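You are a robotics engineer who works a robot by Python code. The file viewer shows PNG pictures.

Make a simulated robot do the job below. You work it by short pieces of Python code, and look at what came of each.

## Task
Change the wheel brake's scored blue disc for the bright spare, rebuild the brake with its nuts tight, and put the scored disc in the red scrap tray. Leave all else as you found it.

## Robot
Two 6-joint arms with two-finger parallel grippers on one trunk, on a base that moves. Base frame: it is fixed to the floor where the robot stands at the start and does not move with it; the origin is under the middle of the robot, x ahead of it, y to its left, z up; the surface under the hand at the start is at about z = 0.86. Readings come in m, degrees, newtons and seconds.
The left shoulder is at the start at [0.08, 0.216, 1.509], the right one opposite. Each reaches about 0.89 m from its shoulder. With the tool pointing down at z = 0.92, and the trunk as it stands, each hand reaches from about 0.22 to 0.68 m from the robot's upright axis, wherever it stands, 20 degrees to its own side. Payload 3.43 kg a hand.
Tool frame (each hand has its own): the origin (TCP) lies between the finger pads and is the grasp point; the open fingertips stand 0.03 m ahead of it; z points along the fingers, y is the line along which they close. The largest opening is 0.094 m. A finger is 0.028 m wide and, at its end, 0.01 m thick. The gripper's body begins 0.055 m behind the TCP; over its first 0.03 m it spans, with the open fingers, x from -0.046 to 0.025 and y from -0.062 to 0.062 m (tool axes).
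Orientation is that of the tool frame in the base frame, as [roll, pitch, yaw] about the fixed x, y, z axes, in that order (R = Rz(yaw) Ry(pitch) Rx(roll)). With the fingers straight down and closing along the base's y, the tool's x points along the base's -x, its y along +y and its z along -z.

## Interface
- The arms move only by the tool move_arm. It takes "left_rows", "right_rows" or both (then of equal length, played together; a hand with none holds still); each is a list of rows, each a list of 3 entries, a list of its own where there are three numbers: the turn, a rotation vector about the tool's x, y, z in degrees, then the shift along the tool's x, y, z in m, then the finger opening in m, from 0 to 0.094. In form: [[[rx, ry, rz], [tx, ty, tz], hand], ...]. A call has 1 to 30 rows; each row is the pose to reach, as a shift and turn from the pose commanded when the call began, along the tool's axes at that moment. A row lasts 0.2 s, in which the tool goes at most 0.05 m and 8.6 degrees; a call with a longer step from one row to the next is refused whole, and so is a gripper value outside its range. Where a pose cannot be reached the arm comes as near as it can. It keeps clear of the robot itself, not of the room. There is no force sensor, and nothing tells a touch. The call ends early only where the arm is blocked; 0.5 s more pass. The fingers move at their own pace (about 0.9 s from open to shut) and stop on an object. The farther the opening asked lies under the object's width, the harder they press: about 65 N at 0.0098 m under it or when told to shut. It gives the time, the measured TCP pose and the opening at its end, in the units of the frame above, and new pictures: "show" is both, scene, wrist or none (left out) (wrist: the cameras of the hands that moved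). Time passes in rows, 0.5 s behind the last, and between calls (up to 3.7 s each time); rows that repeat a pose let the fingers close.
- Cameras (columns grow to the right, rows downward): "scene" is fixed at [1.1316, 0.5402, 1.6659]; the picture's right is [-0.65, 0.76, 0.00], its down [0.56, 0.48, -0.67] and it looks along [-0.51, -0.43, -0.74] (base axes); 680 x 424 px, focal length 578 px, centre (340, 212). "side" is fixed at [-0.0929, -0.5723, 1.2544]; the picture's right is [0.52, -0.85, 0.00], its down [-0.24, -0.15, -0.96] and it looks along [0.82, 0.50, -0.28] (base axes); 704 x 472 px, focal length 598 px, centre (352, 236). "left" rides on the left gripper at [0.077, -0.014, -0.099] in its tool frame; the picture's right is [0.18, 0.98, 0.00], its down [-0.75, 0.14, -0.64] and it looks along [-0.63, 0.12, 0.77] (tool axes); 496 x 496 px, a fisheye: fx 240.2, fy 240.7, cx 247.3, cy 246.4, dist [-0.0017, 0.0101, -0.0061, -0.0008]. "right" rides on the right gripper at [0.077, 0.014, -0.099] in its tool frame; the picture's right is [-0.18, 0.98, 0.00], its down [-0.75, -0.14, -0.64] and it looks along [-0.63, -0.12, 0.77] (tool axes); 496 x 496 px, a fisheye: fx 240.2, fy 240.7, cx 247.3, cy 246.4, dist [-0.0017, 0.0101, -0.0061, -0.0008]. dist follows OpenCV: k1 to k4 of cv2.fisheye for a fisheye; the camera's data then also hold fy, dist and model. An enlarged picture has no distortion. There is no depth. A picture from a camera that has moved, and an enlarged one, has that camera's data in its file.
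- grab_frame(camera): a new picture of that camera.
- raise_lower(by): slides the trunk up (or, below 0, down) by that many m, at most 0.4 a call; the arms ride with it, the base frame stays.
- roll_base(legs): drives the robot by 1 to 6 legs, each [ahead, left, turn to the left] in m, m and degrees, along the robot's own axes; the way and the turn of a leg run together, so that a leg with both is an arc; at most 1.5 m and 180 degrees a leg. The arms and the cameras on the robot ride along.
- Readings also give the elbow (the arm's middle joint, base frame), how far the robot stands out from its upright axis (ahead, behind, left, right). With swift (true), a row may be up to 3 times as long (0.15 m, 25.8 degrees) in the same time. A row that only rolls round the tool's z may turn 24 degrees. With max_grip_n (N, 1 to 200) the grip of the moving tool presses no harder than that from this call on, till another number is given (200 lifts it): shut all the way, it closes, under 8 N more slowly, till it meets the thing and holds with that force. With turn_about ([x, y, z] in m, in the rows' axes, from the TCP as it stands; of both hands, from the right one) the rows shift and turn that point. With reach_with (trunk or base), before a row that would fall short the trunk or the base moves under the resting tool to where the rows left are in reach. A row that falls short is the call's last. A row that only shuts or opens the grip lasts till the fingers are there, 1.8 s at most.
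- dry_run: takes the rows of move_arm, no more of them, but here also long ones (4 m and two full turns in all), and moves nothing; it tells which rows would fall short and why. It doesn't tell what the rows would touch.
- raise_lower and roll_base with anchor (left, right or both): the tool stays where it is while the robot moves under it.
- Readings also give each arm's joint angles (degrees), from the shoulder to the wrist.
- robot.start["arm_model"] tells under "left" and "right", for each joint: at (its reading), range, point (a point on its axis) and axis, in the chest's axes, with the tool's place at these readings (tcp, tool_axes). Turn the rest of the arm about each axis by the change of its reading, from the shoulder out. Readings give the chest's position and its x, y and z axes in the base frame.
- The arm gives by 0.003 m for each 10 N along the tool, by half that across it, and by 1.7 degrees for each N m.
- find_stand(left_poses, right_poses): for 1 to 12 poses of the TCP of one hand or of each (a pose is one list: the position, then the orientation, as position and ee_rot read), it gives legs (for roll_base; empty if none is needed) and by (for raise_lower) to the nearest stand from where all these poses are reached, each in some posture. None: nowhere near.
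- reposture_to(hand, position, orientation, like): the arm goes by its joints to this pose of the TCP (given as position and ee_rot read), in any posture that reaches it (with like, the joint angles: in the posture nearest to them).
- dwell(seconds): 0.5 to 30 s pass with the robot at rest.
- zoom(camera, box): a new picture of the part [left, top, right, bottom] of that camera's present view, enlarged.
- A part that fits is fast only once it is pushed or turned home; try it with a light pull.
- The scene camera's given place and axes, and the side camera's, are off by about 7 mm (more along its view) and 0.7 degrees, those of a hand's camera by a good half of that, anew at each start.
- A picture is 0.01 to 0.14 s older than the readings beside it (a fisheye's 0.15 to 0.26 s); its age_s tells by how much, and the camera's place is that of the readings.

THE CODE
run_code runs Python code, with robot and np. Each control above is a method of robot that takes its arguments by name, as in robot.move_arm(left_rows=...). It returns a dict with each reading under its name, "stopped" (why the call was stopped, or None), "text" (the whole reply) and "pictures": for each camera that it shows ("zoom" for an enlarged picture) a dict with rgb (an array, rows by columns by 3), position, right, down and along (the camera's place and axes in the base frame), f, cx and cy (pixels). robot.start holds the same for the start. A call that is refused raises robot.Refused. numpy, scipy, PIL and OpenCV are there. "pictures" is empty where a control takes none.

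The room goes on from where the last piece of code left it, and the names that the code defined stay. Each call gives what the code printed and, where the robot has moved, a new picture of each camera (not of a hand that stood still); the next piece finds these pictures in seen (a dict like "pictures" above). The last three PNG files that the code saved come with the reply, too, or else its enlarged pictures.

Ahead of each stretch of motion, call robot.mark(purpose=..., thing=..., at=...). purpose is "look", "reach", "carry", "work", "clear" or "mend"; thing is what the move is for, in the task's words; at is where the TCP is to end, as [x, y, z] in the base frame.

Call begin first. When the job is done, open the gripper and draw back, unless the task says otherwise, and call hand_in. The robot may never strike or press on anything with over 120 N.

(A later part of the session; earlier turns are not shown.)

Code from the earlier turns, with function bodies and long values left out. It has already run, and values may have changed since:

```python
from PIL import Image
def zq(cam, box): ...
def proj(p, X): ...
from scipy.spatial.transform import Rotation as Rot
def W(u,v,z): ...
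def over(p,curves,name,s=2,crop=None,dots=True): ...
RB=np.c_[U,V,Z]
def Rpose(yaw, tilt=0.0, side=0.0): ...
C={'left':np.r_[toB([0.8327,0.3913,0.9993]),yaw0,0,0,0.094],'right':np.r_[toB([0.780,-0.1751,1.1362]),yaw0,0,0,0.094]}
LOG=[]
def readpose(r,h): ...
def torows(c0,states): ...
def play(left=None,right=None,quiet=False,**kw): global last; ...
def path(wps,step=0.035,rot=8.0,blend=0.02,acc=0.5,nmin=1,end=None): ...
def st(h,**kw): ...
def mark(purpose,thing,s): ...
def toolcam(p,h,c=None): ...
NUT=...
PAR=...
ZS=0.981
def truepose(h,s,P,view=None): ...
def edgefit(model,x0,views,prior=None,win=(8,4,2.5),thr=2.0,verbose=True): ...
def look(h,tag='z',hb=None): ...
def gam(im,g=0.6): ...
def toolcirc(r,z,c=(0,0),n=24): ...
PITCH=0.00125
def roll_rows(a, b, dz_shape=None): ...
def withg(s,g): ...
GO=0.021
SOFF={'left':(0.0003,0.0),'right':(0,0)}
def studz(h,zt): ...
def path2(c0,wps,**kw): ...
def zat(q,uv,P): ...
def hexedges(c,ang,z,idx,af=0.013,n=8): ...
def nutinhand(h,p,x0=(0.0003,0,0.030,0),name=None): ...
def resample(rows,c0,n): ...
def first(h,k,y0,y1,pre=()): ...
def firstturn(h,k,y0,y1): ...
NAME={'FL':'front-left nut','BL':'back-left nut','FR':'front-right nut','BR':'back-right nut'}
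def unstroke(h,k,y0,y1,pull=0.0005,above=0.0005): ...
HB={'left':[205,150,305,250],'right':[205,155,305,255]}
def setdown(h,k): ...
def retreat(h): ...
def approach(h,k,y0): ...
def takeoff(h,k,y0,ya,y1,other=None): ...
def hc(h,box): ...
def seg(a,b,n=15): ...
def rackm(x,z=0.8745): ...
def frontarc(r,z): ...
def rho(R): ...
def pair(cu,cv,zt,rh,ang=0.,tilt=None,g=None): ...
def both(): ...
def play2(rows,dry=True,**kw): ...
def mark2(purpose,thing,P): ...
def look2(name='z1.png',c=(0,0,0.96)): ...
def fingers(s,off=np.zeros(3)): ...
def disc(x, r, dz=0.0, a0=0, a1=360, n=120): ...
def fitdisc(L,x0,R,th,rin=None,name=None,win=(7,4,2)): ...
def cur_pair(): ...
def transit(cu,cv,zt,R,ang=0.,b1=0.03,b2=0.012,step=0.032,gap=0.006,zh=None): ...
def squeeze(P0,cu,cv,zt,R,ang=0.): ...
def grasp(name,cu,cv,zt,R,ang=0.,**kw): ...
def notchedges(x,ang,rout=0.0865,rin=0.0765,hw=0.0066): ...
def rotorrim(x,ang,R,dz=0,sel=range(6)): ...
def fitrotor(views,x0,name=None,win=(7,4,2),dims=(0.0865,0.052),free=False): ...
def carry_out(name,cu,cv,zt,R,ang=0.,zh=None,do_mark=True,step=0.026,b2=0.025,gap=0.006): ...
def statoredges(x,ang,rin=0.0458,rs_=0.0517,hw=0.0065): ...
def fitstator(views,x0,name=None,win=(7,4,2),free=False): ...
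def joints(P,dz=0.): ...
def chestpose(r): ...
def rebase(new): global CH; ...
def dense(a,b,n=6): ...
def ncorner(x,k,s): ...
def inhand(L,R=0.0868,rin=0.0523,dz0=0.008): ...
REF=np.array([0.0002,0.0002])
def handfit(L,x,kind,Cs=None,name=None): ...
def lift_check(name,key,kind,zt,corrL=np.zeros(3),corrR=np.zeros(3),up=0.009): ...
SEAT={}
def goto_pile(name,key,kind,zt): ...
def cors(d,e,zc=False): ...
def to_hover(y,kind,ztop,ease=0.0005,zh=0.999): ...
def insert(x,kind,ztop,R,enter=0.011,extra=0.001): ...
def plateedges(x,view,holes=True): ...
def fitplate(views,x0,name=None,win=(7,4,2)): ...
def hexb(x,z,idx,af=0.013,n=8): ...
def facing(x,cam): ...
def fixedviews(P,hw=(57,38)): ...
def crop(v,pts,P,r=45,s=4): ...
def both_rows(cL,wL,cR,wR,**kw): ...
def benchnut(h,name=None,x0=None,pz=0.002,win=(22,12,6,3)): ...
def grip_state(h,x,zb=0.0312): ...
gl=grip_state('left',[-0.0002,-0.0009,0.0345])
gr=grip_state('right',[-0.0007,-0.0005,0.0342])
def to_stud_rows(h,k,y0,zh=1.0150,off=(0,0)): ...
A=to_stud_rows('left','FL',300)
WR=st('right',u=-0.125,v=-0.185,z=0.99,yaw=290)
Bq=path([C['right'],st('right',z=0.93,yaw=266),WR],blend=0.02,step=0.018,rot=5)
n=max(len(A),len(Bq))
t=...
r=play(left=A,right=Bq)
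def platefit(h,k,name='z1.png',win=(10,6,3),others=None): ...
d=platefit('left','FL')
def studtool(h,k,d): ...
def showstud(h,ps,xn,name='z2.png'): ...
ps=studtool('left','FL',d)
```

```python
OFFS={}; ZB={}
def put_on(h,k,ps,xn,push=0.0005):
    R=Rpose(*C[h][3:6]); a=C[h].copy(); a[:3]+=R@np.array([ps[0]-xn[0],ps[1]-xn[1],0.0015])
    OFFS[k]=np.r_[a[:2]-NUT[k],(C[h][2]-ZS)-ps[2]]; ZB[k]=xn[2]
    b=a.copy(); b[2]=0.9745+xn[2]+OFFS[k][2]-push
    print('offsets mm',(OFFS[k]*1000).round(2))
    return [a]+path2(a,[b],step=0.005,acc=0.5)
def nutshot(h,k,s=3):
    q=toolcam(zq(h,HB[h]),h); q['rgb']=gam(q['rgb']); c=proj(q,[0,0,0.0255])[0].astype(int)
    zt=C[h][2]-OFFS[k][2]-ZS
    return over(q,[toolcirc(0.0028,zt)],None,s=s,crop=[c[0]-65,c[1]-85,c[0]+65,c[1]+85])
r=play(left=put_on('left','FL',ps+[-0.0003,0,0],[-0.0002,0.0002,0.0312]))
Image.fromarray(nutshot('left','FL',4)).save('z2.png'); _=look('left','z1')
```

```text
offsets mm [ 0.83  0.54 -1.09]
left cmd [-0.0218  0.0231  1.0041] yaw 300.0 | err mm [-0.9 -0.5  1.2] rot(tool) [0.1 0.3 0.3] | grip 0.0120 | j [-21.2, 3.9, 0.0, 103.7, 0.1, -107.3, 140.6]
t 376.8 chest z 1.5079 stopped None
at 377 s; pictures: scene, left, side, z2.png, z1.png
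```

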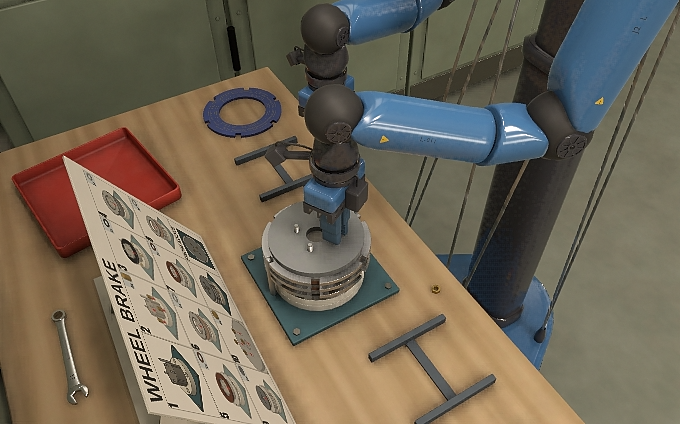

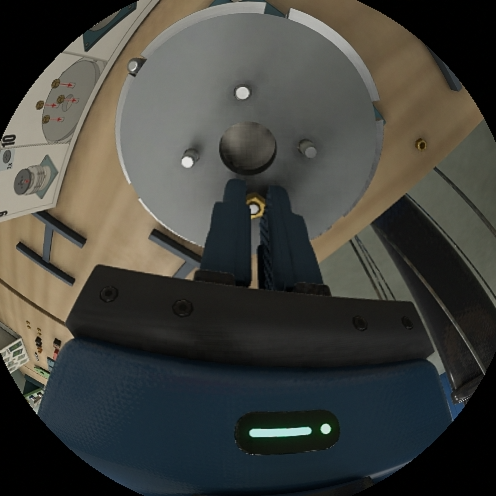

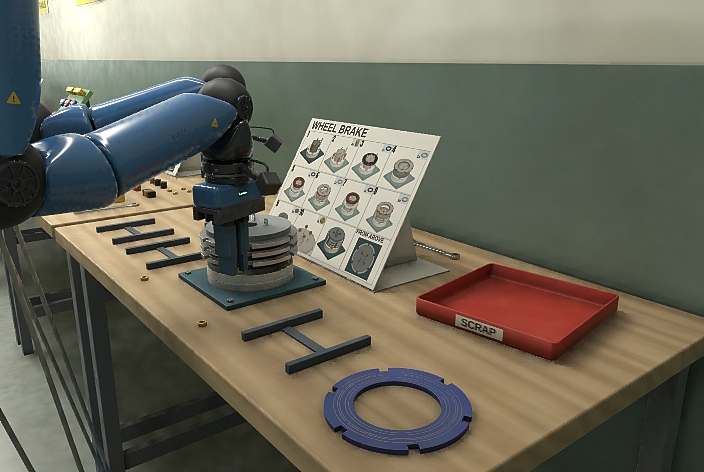

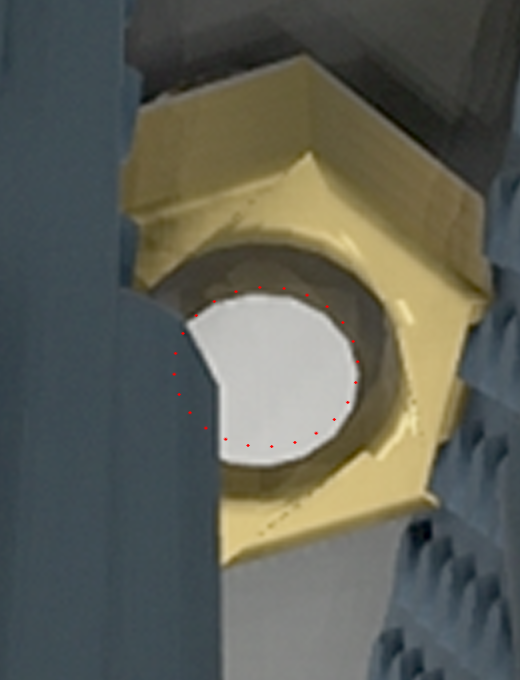

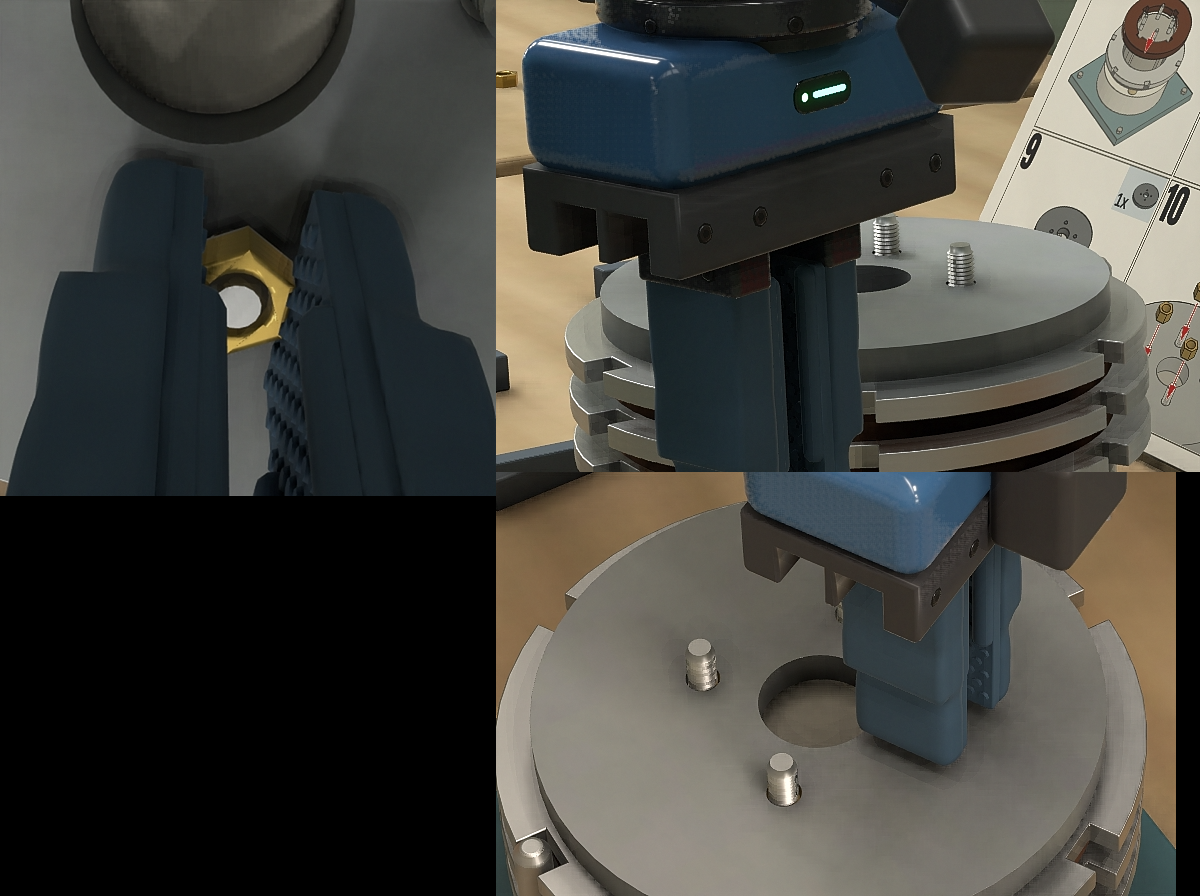

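```python
def circedges(c,r,z,a0,a1,n=24):
    a=np.radians(np.linspace(a0,a1,n)); f=lambda a: np.c_[c[0]+r*np.cos(a),c[1]+r*np.sin(a),np.full(n,z)]
    return np.stack([f(a),f(a+0.01)],1)
def protr(h,k,p0,ang=0.,zb=None):
    """how far the stud stands out over the nut, from the hand camera"""
    q=toolcam(zq(h,HB[h]),h); zs=C[h][2]-OFFS[k][2]-ZS
    a0,a1=((-35,165) if h=='left' else (-165,35))
    def ms(x): return [circedges(x[:2],0.0029,x[2],a0,a1)]
    s=edgefit(ms,[0,0,zs],[q],prior=[0.0004,0.001,0.003],win=(16,8,3),thr=3,verbose=False)
    cx=s[0]+(s[2]-zs)*0.6; cy=s[1]+(s[2]-zs)*(-0.11 if h=='left' else 0.11)  # as if the tip lay at its commanded depth
    def mn(x): return [np.vstack([hexedges([cx,cy],x[1],x[0],[-1,0]),hexedges([cx,cy],x[1],x[0]-0.0065,[-1,0,2 if h=='left' else 3])])]
    n=edgefit(mn,[zs+p0+0.0065,np.radians(ang)],[q],prior=[0.003,0.3],win=(16,8,3),thr=1.0,verbose=False)
    p=n[0]-0.0065-zs
    q['rgb']=gam(q['rgb']); c=proj(q,[0,0,0.0255])[0].astype(int)
    im=over(q,[np.vstack([ms(s)[0][:,0],mn(n)[0][:,0]])],None,s=3,crop=[c[0]-65,c[1]-85,c[0]+65,c[1]+85])
    print('%s: stud stands out %.2f mm, nut angle in hand %.1f, tip at tool (%.2f, %.2f)'%(k,p*1000,np.degrees(n[1]),cx*1000,cy*1000))
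    return p,np.degrees(n[1]),im
PR={}; PR['FL'],_,im0=protr('left','FL',0.0005)
ON={k:0. for k in NUT}
def first_on(h,k,y1):
    a=C[h].copy(); b=a.copy(); b[3]=y1; b[2]-=(a[3]-y1)/360*PITCH
    mark('work',NAME[k],b)
    r=play(**{h:roll_rows(a,b)}); ON[k]+=a[3]-y1
    PR[k],an,im=protr(h,k,PR[k]+(a[3]-y1)/360*PITCH); return im
im1=first_on('left','FL',0)
Image.fromarray(np.hstack([im0,im1])).save('z1.png')
```

```text
FL: stud stands out 0.26 mm, nut angle in hand 0.7, tip at tool (-0.47, -0.06)
left cmd [-0.0218  0.0231  1.0031] yaw 0.0 | err mm [-0.8 -0.4  0.9] rot(tool) [ 0.   0.2 -0.1] | grip 0.0120 | j [-21.3, 3.9, 0.0, 103.5, 0.0, -107.2, -159.0]
t 379.9 chest z 1.5079 stopped None
FL: stud stands out 1.60 mm, nut angle in hand -0.0, tip at tool (-0.46, -0.04)
at 380 s; pictures: scene, left, side, z1.png
```

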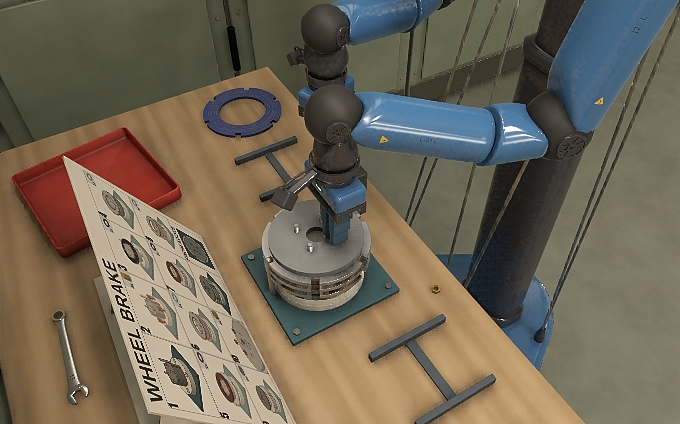

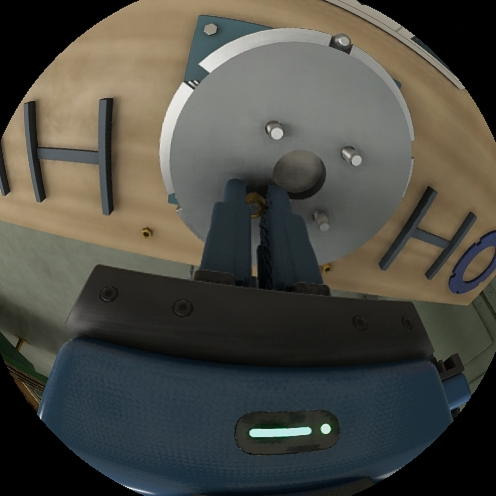

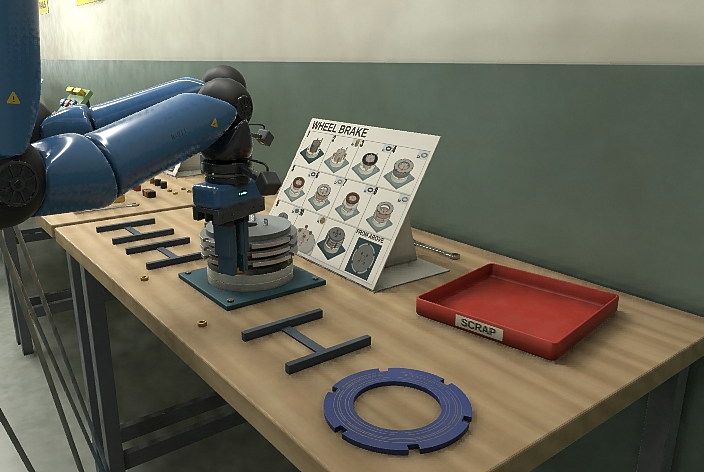

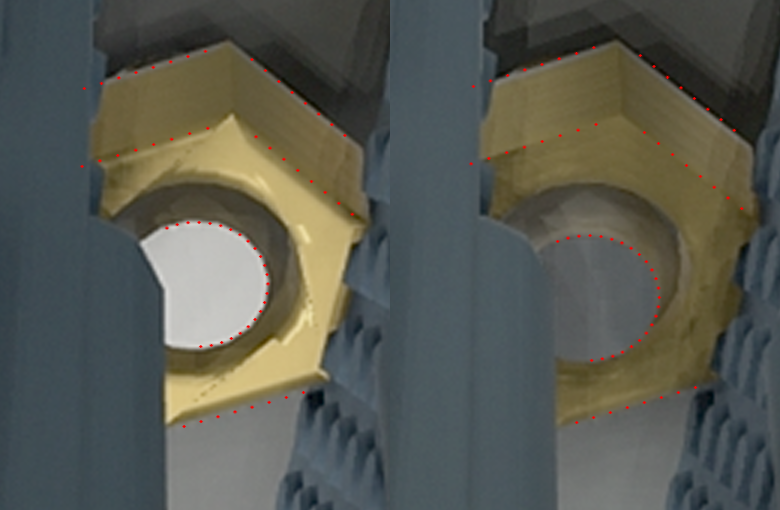

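```python
ZMIN=1.0011
def onstroke(h,k,y0,y1,ang=0.):
    nb=ZS-PR[k]-0.0065; o=OFFS[k]; adv=(y0-y1)/360*PITCH
    z0=max(nb+0.0305,ZMIN); z1=max(z0-adv,ZMIN)
    a=withg(C[h],GO); b=st(h,u=NUT[k][0]+o[0],v=NUT[k][1]+o[1],z=z0+o[2],yaw=y0,g=GO); c=withg(b,0.002)
    d=c.copy(); d[3]=y1; d[2]=z1+o[2]
    r=play(**{h:[a]+roll_rows(a,b)+[c]+roll_rows(c,d)}); ON[k]+=y0-y1
    p0=PR[k]; PR[k],an,im=protr(h,k,min(PR[k]+adv,0.0052),ang)
    print('   turned',ON[k],'advance mm %.2f of %.2f'%((PR[k]-p0)*1000,adv*1000))
    return im,r[h+'_grip_width'],an
ims=[]
for i in range(3):
    if i==2 and PR['FL']>0.0040: print('near the seat'); break
    im,g,an=onstroke('left','FL',300,0); ims.append(im)
    if not(0.0105<g<0.0126) or abs(an)>4: break
Image.fromarray(np.hstack(ims)).save('z1.png')
```

```text
left cmd [-0.0218  0.0231  1.0013] yaw 0.0 | err mm [-1.3 -1.   0.9] rot(tool) [-0.2 -0.1  0.3] | grip 0.0120 | j [-21.3, 3.9, 0.0, 103.1, 0.1, -107.0, -159.4]
t 387.5 chest z 1.5079 stopped None
FL: stud stands out 2.75 mm, nut angle in hand -0.5, tip at tool (0.27, 0.13)
   turned 600.0 advance mm 1.15 of 1.04
left cmd [-0.0218  0.0231  1.0001] yaw 0.0 | err mm [-1.   0.2  0.6] rot(tool) [-0.  -0.1 -0. ] | grip 0.0120 | j [-21.2, 3.8, 0.0, 102.9, 0.0, -106.8, -159.2]
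t 394.9 chest z 1.5079 stopped None
FL: stud stands out 3.76 mm, nut angle in hand -0.5, tip at tool (-0.10, 0.10)
   turned 900.0 advance mm 1.02 of 1.04
left cmd [-0.0218  0.0231  1.    ] yaw 0.0 | err mm [-0.8 -0.8 -1.7] rot(tool) [-0.  -0.   0.1] | grip 0.0120 | j [-21.3, 3.8, 0.0, 102.7, 0.0, -106.6, -159.2]
t 402.3 chest z 1.5079 stopped None
FL: stud stands out 4.99 mm, nut angle in hand -0.1, tip at tool (-0.88, 0.18)
   turned 1200.0 advance mm 1.23 of 1.04
at 402 s; pictures: scene, left, side, z1.png
```

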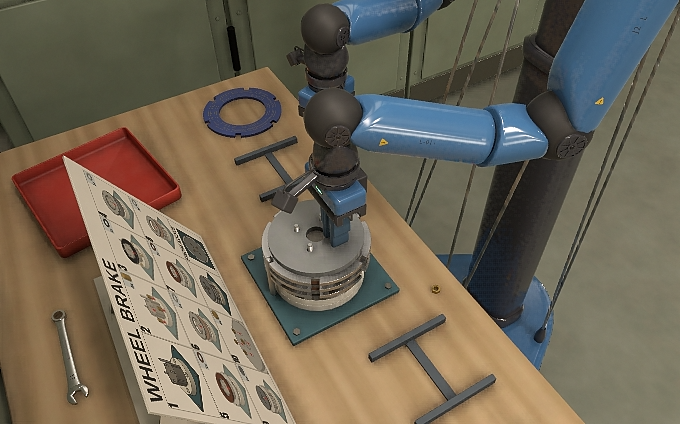

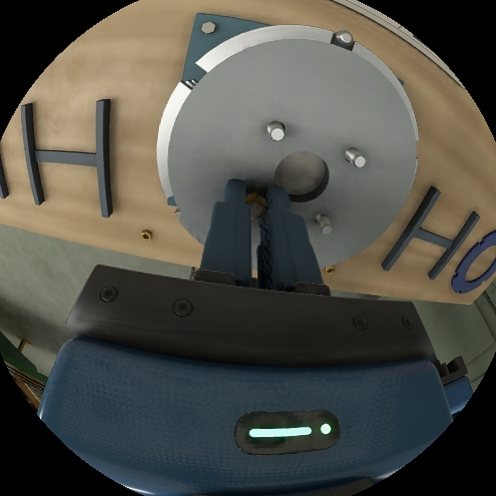

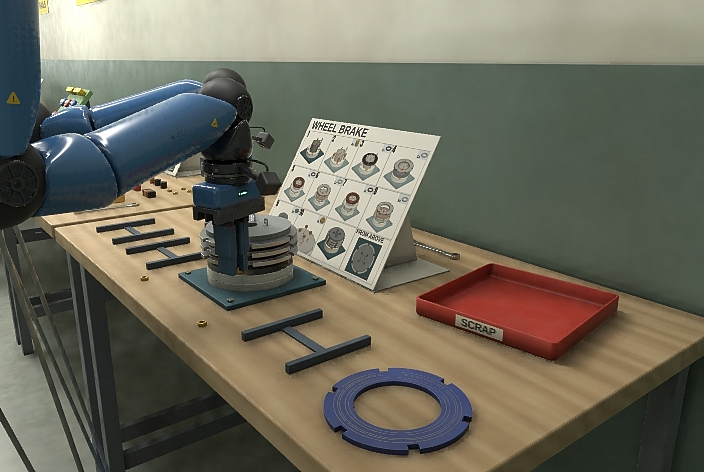

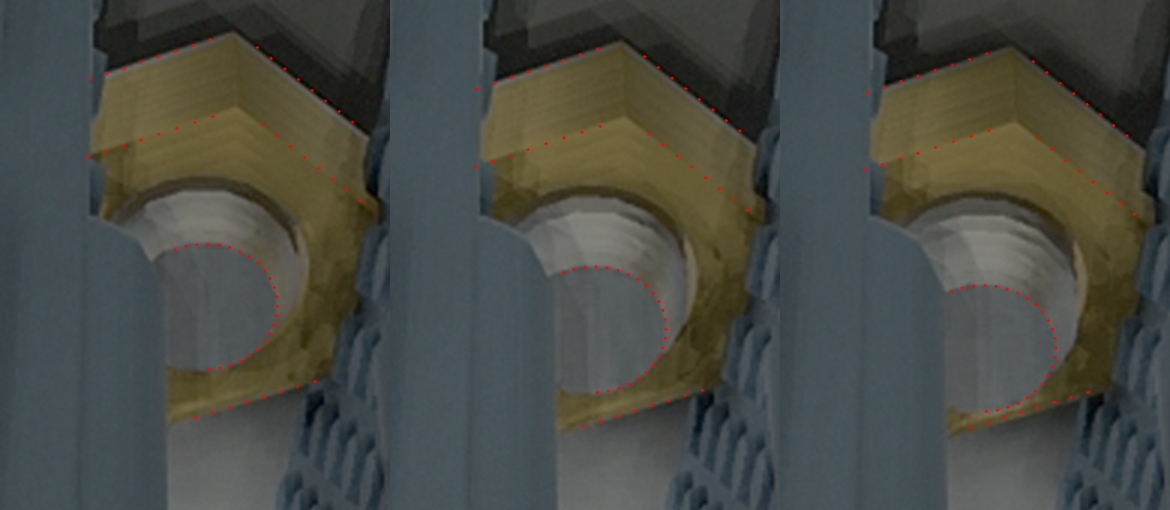

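```python
ZMIN=1.0016
im,g,an=onstroke('left','FL',180,108)
Image.fromarray(im).resize((780,1020)).save('z1.png')
```

```text
left cmd [-0.0218  0.0231  1.0005] yaw 108.0 | err mm [-0.8 -0.6 -2. ] rot(tool) [-0.1  0.  -0. ] | grip 0.0120 | j [-21.2, 3.8, 0.0, 102.8, 0.0, -106.5, -51.3]
t 407.1 chest z 1.5079 stopped None
FL: stud stands out 3.20 mm, nut angle in hand -2.8, tip at tool (0.42, 0.99)
   turned 1272.0 advance mm -1.80 of 0.25
at 407 s; pictures: scene, left, side, z1.png
```

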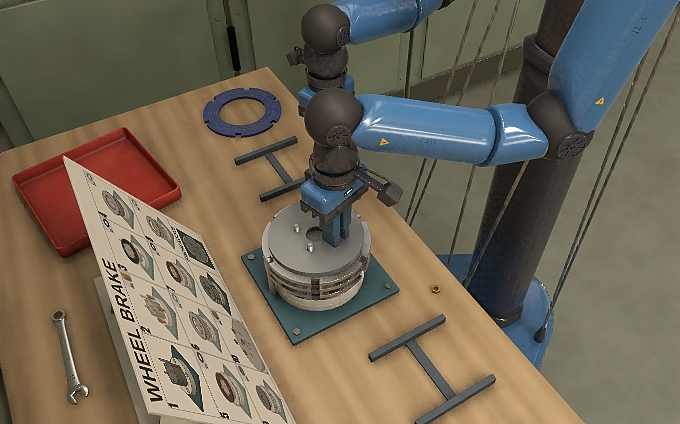

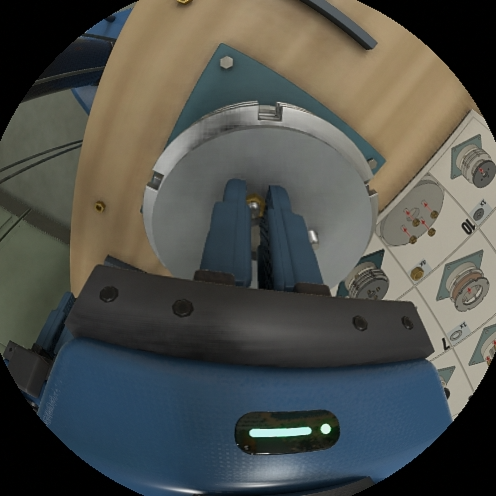

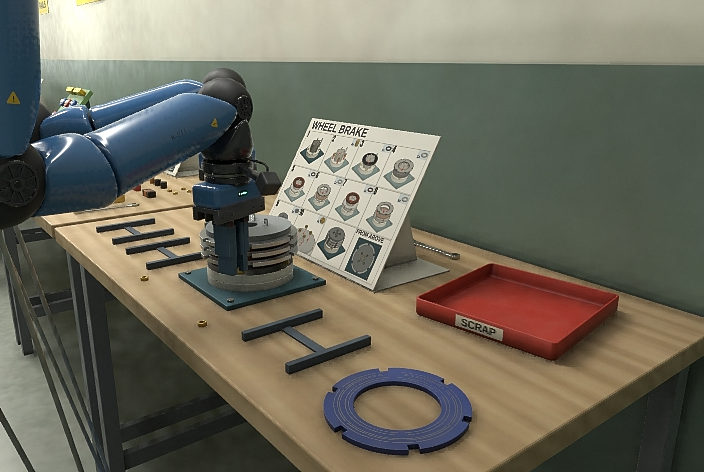

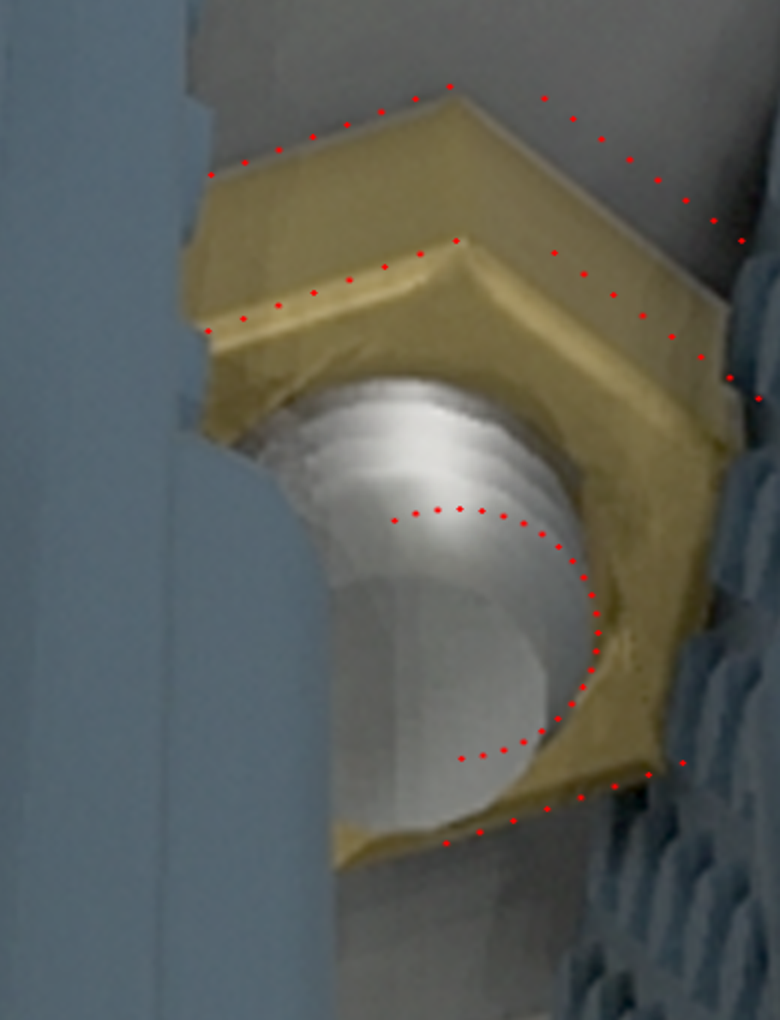

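```python
PR['FL']=0.0050
def turn_on(h,k,dy,rate=18):
    a=C[h].copy(); n=int(np.ceil(abs(dy)/rate)); rows=[st(h,yaw=a[3]-dy*(i+1)/n) for i in range(n)]
    r=play(**{h:rows}); ON[k]+=dy
    p,R=readpose(r,h); e=Rot.from_matrix(Rpose(*C[h][3:6]).T@R).as_rotvec(degrees=True)
    return r[h+'_grip_width'],e[2]
ims=[]
for i in range(3):
    g,ez=turn_on('left','FL',36 if i else 30); ims.append(nutshot('left','FL')); print(ON['FL'],g,ez)
    if g>0.0124 or abs(ez)>0.7: break
Image.fromarray(np.hstack(ims)).save('z1.png')
```

```text
left cmd [-0.0218  0.0231  1.0005] yaw 78.0 | err mm [-0.7 -0.6 -2. ] rot(tool) [-0.1 -0.   0.5] | grip 0.0120 | j [-21.2, 3.8, 0.0, 102.8, 0.0, -106.4, -81.6]
t 407.9 chest z 1.5079 stopped None
1302.0 0.012 0.4548218321983214
left cmd [-0.0218  0.0231  1.0005] yaw 42.0 | err mm [-0.7 -0.6 -2.1] rot(tool) [-0.1 -0.2  0.3] | grip 0.0120 | j [-21.1, 3.7, 0.0, 102.8, 0.2, -106.5, -117.5]
t 408.6 chest z 1.5079 stopped None
1338.0 0.012 0.25464709129891194
left cmd [-0.0218  0.0231  1.0005] yaw 6.0 | err mm [-0.6 -0.7 -2.2] rot(tool) [0.1 0.1 0.3] | grip 0.0120 | j [-21.2, 3.8, 0.0, 102.8, 0.1, -106.6, -153.4]
t 409.4 chest z 1.5088 stopped None
1374.0 0.012 0.25473455181952326
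at 409 s; pictures: scene, left, side, z1.png
```

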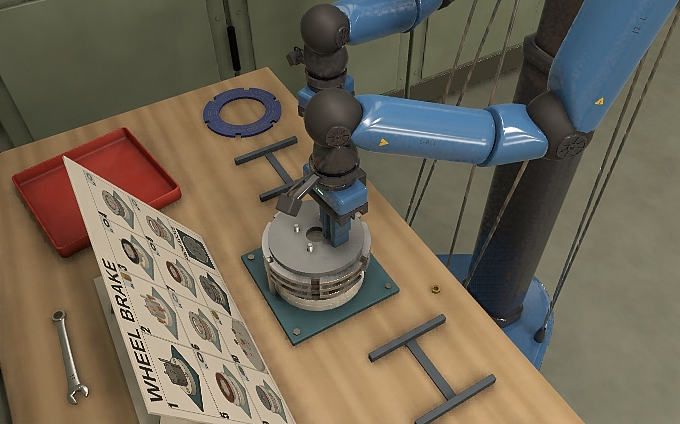

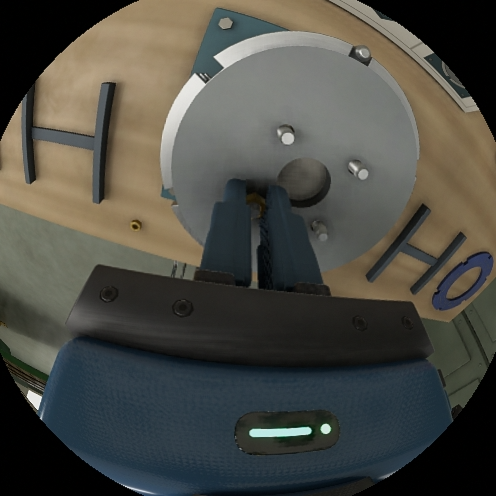

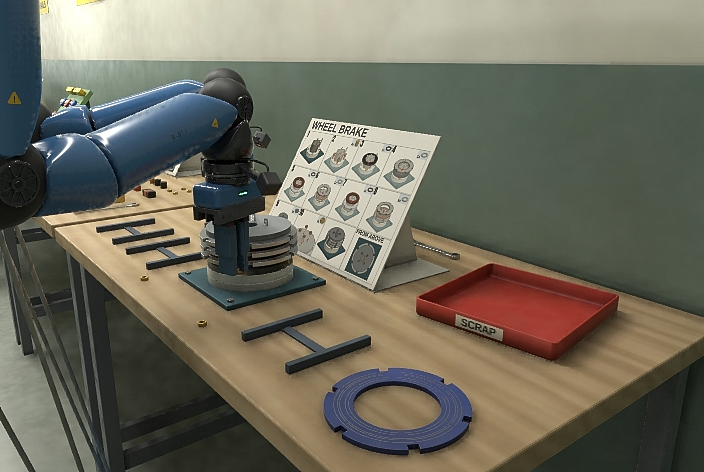

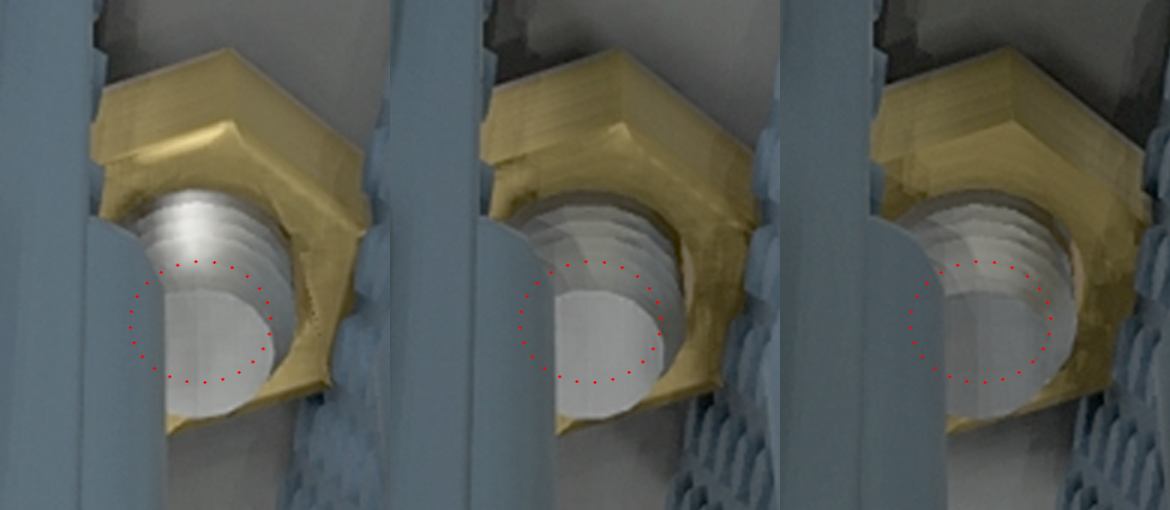

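```python
def stroke(h,k,y0,y1,z0,z1=None):
    o=OFFS[k]; z1=z0 if z1 is None else z1
    a=withg(C[h],GO); b=st(h,u=NUT[k][0]+o[0],v=NUT[k][1]+o[1],z=z0,yaw=y0,g=GO); c=withg(b,0.002)
    d=c.copy(); d[3]=y1; d[2]=z1
    r=play(**{h:[a]+roll_rows(a,b)+[c]+roll_rows(c,d)}); ON[k]+=y0-y1
    p,R=readpose(r,h); e=Rot.from_matrix(Rpose(*C[h][3:6]).T@R).as_rotvec(degrees=True)
    return r[h+'_grip_width'],e[2]
g,ez=stroke('left','FL',186,140,1.0018); ims=[nutshot('left','FL')]; print(ON['FL'],g,ez)
if g<0.0124 and abs(ez)<0.7:
    g,ez=turn_on('left','FL',32); ims.append(nutshot('left','FL')); print(ON['FL'],g,ez)
Image.fromarray(np.hstack(ims)).save('z1.png')
```

```text
left cmd [-0.0218  0.0231  1.0018] yaw 140.0 | err mm [ 0.1 -1.8  0.9] rot(tool) [-0.  -0.1 -0.1] | grip 0.0120 | j [-21.3, 3.9, 0.0, 103.2, -0.1, -106.9, -19.1]
t 414.1 chest z 1.5082 stopped None
1420.0 0.012 -0.14517801549270842
left cmd [-0.0218  0.0231  1.0018] yaw 108.0 | err mm [-0.  -1.8  0.9] rot(tool) [-0.1 -0.2 -0. ] | grip 0.0120 | j [-21.2, 3.8, 0.0, 103.3, 0.1, -106.8, -51.2]
t 415.1 chest z 1.5082 stopped None
1452.0 0.012 -0.045352527929316586
at 415 s; pictures: scene, left, side, z1.png
```

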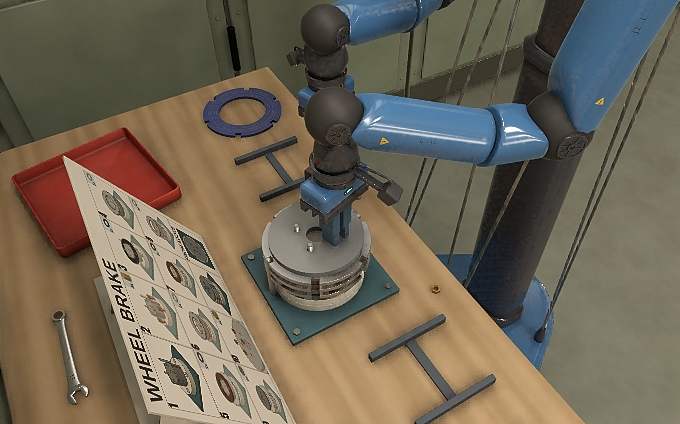

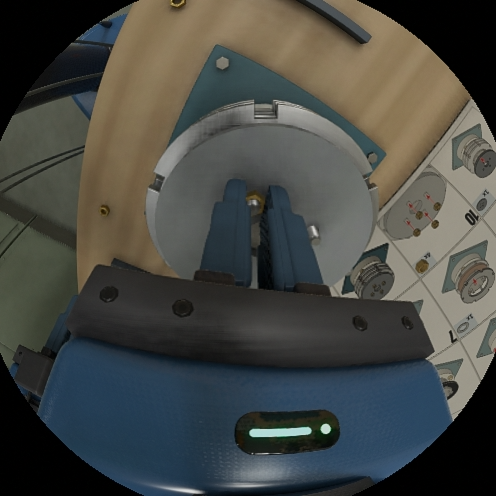

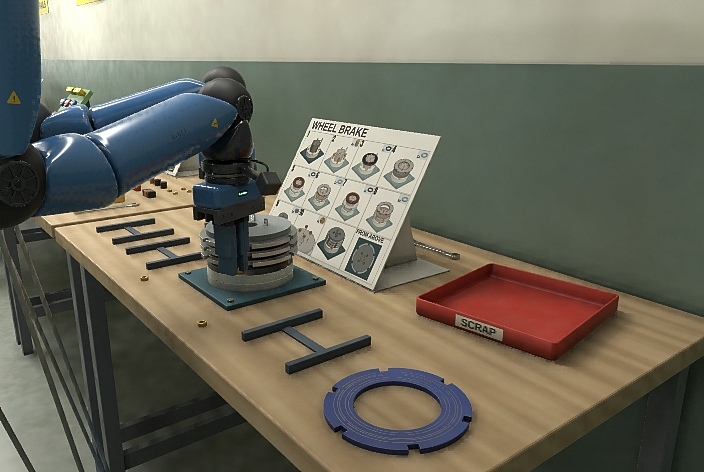

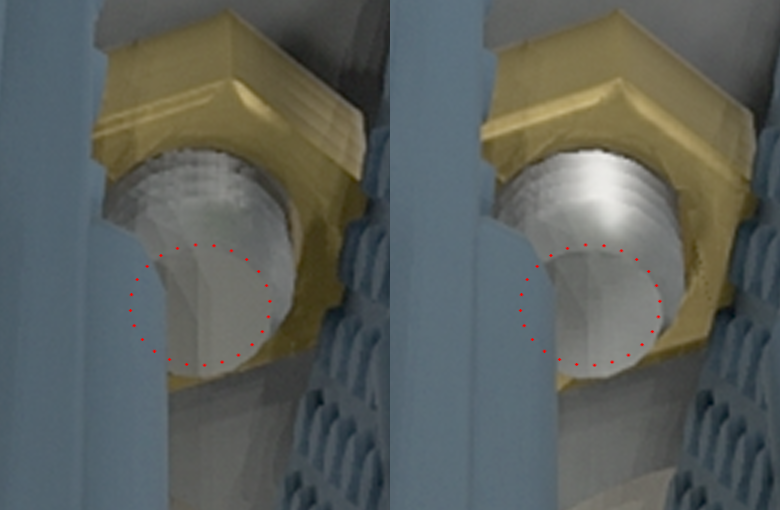

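```python
P=W(*NUT['FL'],0.973); vs=fixedviews(P)
v=vs[1]; c=proj(v,P)[0].astype(int); v['rgb']=gam(v['rgb'])
a=over(v,[np.vstack([hexb([*NUT['FL'],108],0.9696,range(6))[:,0],fingers(C['left'])])],None,s=4,crop=[c[0]-100,c[1]-100,c[0]+100,c[1]+100])
q=toolcam(zq('left',[213,160,296,243]),'left'); b=gam(q['rgb'])
Image.fromarray(np.hstack([a,np.array(Image.fromarray(b).resize((800,800),Image.BICUBIC))])).save('z1.png')
print(protr('left','FL',0.0055)[0])
```

```text
FL: stud stands out 5.70 mm, nut angle in hand 0.7, tip at tool (-0.42, 0.05)
0.005695746627820887
at 415 s; pictures: z1.png
```

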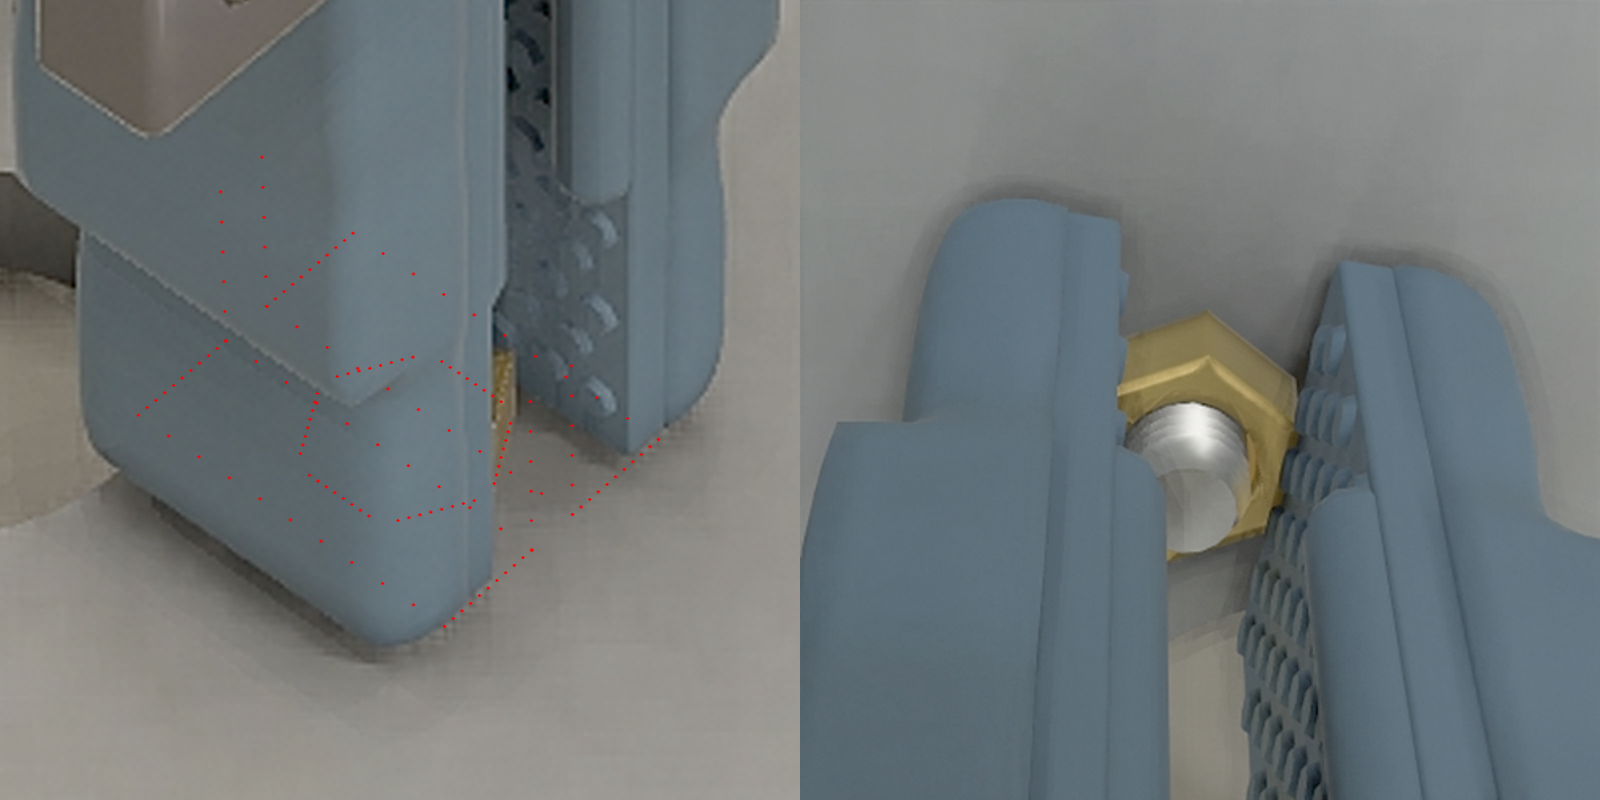

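```python
ims=[]
for i in range(3):
    g,ez=turn_on('left','FL',36); p,an,im=protr('left','FL',0.0058); ims.append(im); print(ON['FL'],g,ez)
    if g>0.0123 or abs(ez)>0.7 or abs(an)>4: break
Image.fromarray(np.hstack(ims)).save('z1.png')
```

```text
left cmd [-0.0218  0.0231  1.0018] yaw 72.0 | err mm [-0.1 -2.   0.9] rot(tool) [-0.1  0.2 -0.6] | grip 0.0120 | j [-21.4, 3.8, 0.0, 103.2, -0.1, -107.0, -86.4]
t 415.8 chest z 1.5082 stopped None
FL: stud stands out 5.65 mm, nut angle in hand -2.1, tip at tool (-0.38, 0.05)
1488.0 0.012 -0.6450027005323292
left cmd [-0.0218  0.0231  1.0018] yaw 36.0 | err mm [-0.1 -1.8  0.9] rot(tool) [-0.2  0.1 -1.1] | grip 0.0121 | j [-21.3, 3.7, 0.0, 103.3, 0.0, -106.8, -122.1]
t 416.6 chest z 1.5082 stopped None
FL: stud stands out 5.69 mm, nut angle in hand -1.2, tip at tool (-0.38, 0.22)
1524.0 0.0121 -1.1450020658971687
at 417 s; pictures: scene, left, side, z1.png
```

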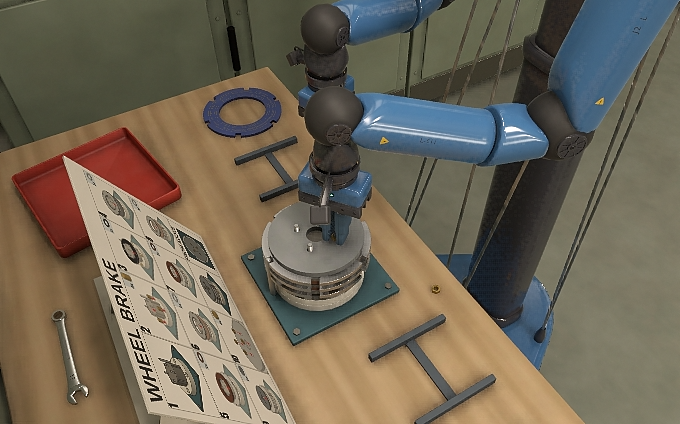

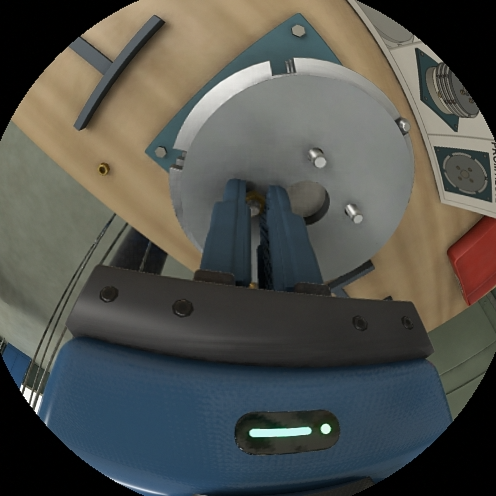

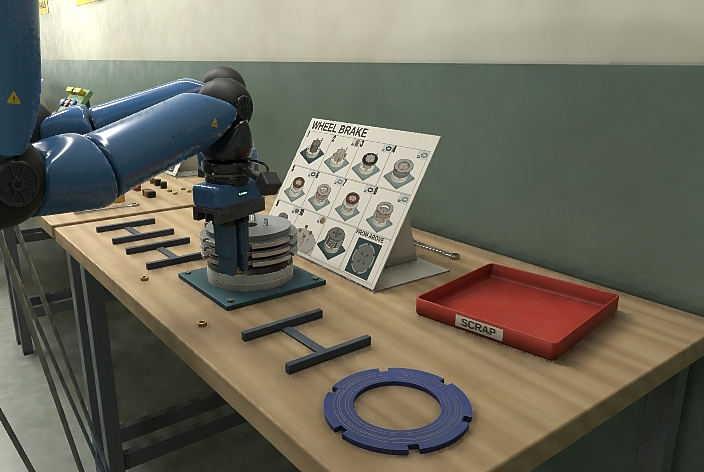

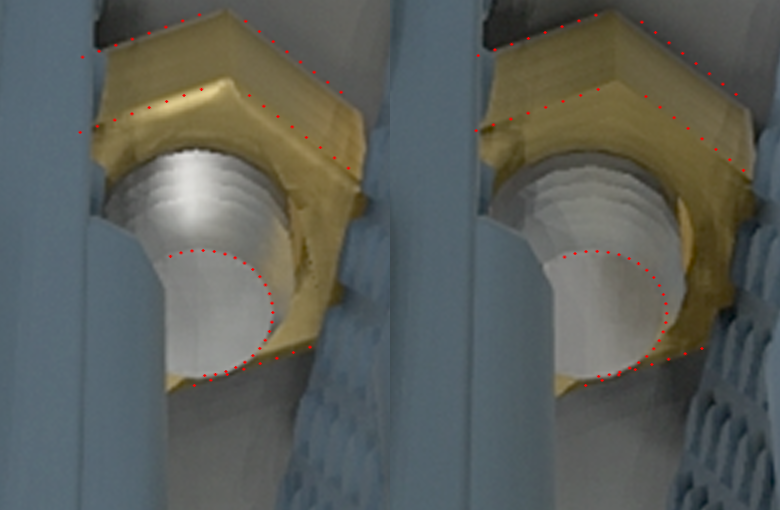

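```python
for i,(c,r_) in enumerate(LOG[:22]):
    for h in ('left','right'):
        if h+'_position' in r_ and c[h][6]<0.005:
            R=RB.T@Rot.from_euler('xyz',r_[h+'_ee_rot'],degrees=True).as_matrix(); e=Rot.from_matrix(Rpose(*c[h][3:6]).T@R).as_rotvec(degrees=True)
            print(i,r_['time_s'],h,c[h][:4].round(4),e.round(2),r_[h+'_grip_width'])
```

```text
2 10.0 left [-0.0226  0.0226  1.0007  0.    ] [-0.2   0.   -0.15] 0.0118
3 13.6 left [-2.2600e-02  2.2600e-02  1.0017e+00  3.2000e+02] [0.   0.   0.35] 0.0118
4 21.0 left [-2.2600e-02  2.2600e-02  1.0034e+00  3.2000e+02] [-0.3   0.2   0.36] 0.0118
5 29.0 left [-2.2600e-02  2.2600e-02  1.0044e+00  3.2000e+02] [-0.5  -0.    0.15] 0.0118
6 36.4 left [-2.2600e-02  2.2600e-02  1.0054e+00  3.2000e+02] [-0.2  -0.1   0.15] 0.0118
7 44.4 left [-2.2600e-02  2.2600e-02  1.0065e+00  3.2000e+02] [-0.1  -0.1   0.15] 0.0118
8 49.0 left [-1.55e-01  8.50e-02  8.96e-01  1.80e+02] [-0.    0.1   0.35] 0.0118
12 57.3 right [ 2.2600e-02 -2.2600e-02  1.0007e+00  6.0000e+01] [-0.1   0.1  -0.25] 0.012
13 60.7 right [ 2.2600e-02 -2.2600e-02  1.0018e+00  3.8000e+02] [-0.2   0.3   0.06] 0.0116
14 68.3 right [ 2.2600e-02 -2.2600e-02  1.0024e+00  3.8000e+02] [-0.3   0.3   0.06] 0.0116
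15 76.1 right [ 2.2600e-02 -2.2600e-02  1.0034e+00  3.8000e+02] [-0.2   0.3   0.16] 0.0116
16 83.8 right [ 2.2600e-02 -2.2600e-02  1.0059e+00  3.8000e+02] [-0.2   0.3  -0.24] 0.0116
17 91.4 right [ 2.2600e-02 -2.2600e-02  1.0086e+00  3.8000e+02] [-0.1   0.2   0.05] 0.0116
19 102.8 left [0.0226 0.0226 1.001  0.    ] [-0.1   0.1   0.05] 0.012
20 106.2 left [2.2600e-02 2.2600e-02 1.0018e+00 3.2000e+02] [-0.1  -0.    0.35] 0.0122
21 114.0 left [2.2600e-02 2.2600e-02 1.0027e+00 3.2000e+02] [ 0.   -0.3   0.25] 0.0122
at 417 s; pictures: none, as the robot has not moved
```

```python
ims=[]
for i in range(2):
    g,ez=turn_on('left','FL',22,rate=11); p,an,im=protr('left','FL',0.0058); ims.append(im); print(ON['FL'],g,ez)
    if g>0.0128 or abs(ez)>3 or abs(an)>7: break
Image.fromarray(np.hstack(ims)).save('z1.png')
```

```text
left cmd [-0.0218  0.0231  1.0018] yaw 14.0 | err mm [-2.3 -0.7  0.3] rot(tool) [ 0.  -0.  -0.8] | grip 0.0128 | j [-21.3, 3.8, 0.0, 103.2, 0.0, -107.0, -144.3]
t 417.4 chest z 1.5082 stopped None
FL: stud stands out 5.65 mm, nut angle in hand -8.4, tip at tool (-0.26, 0.09)
1546.0 0.0128 -0.8451780523458392
at 417 s; pictures: scene, left, side, z1.png
```

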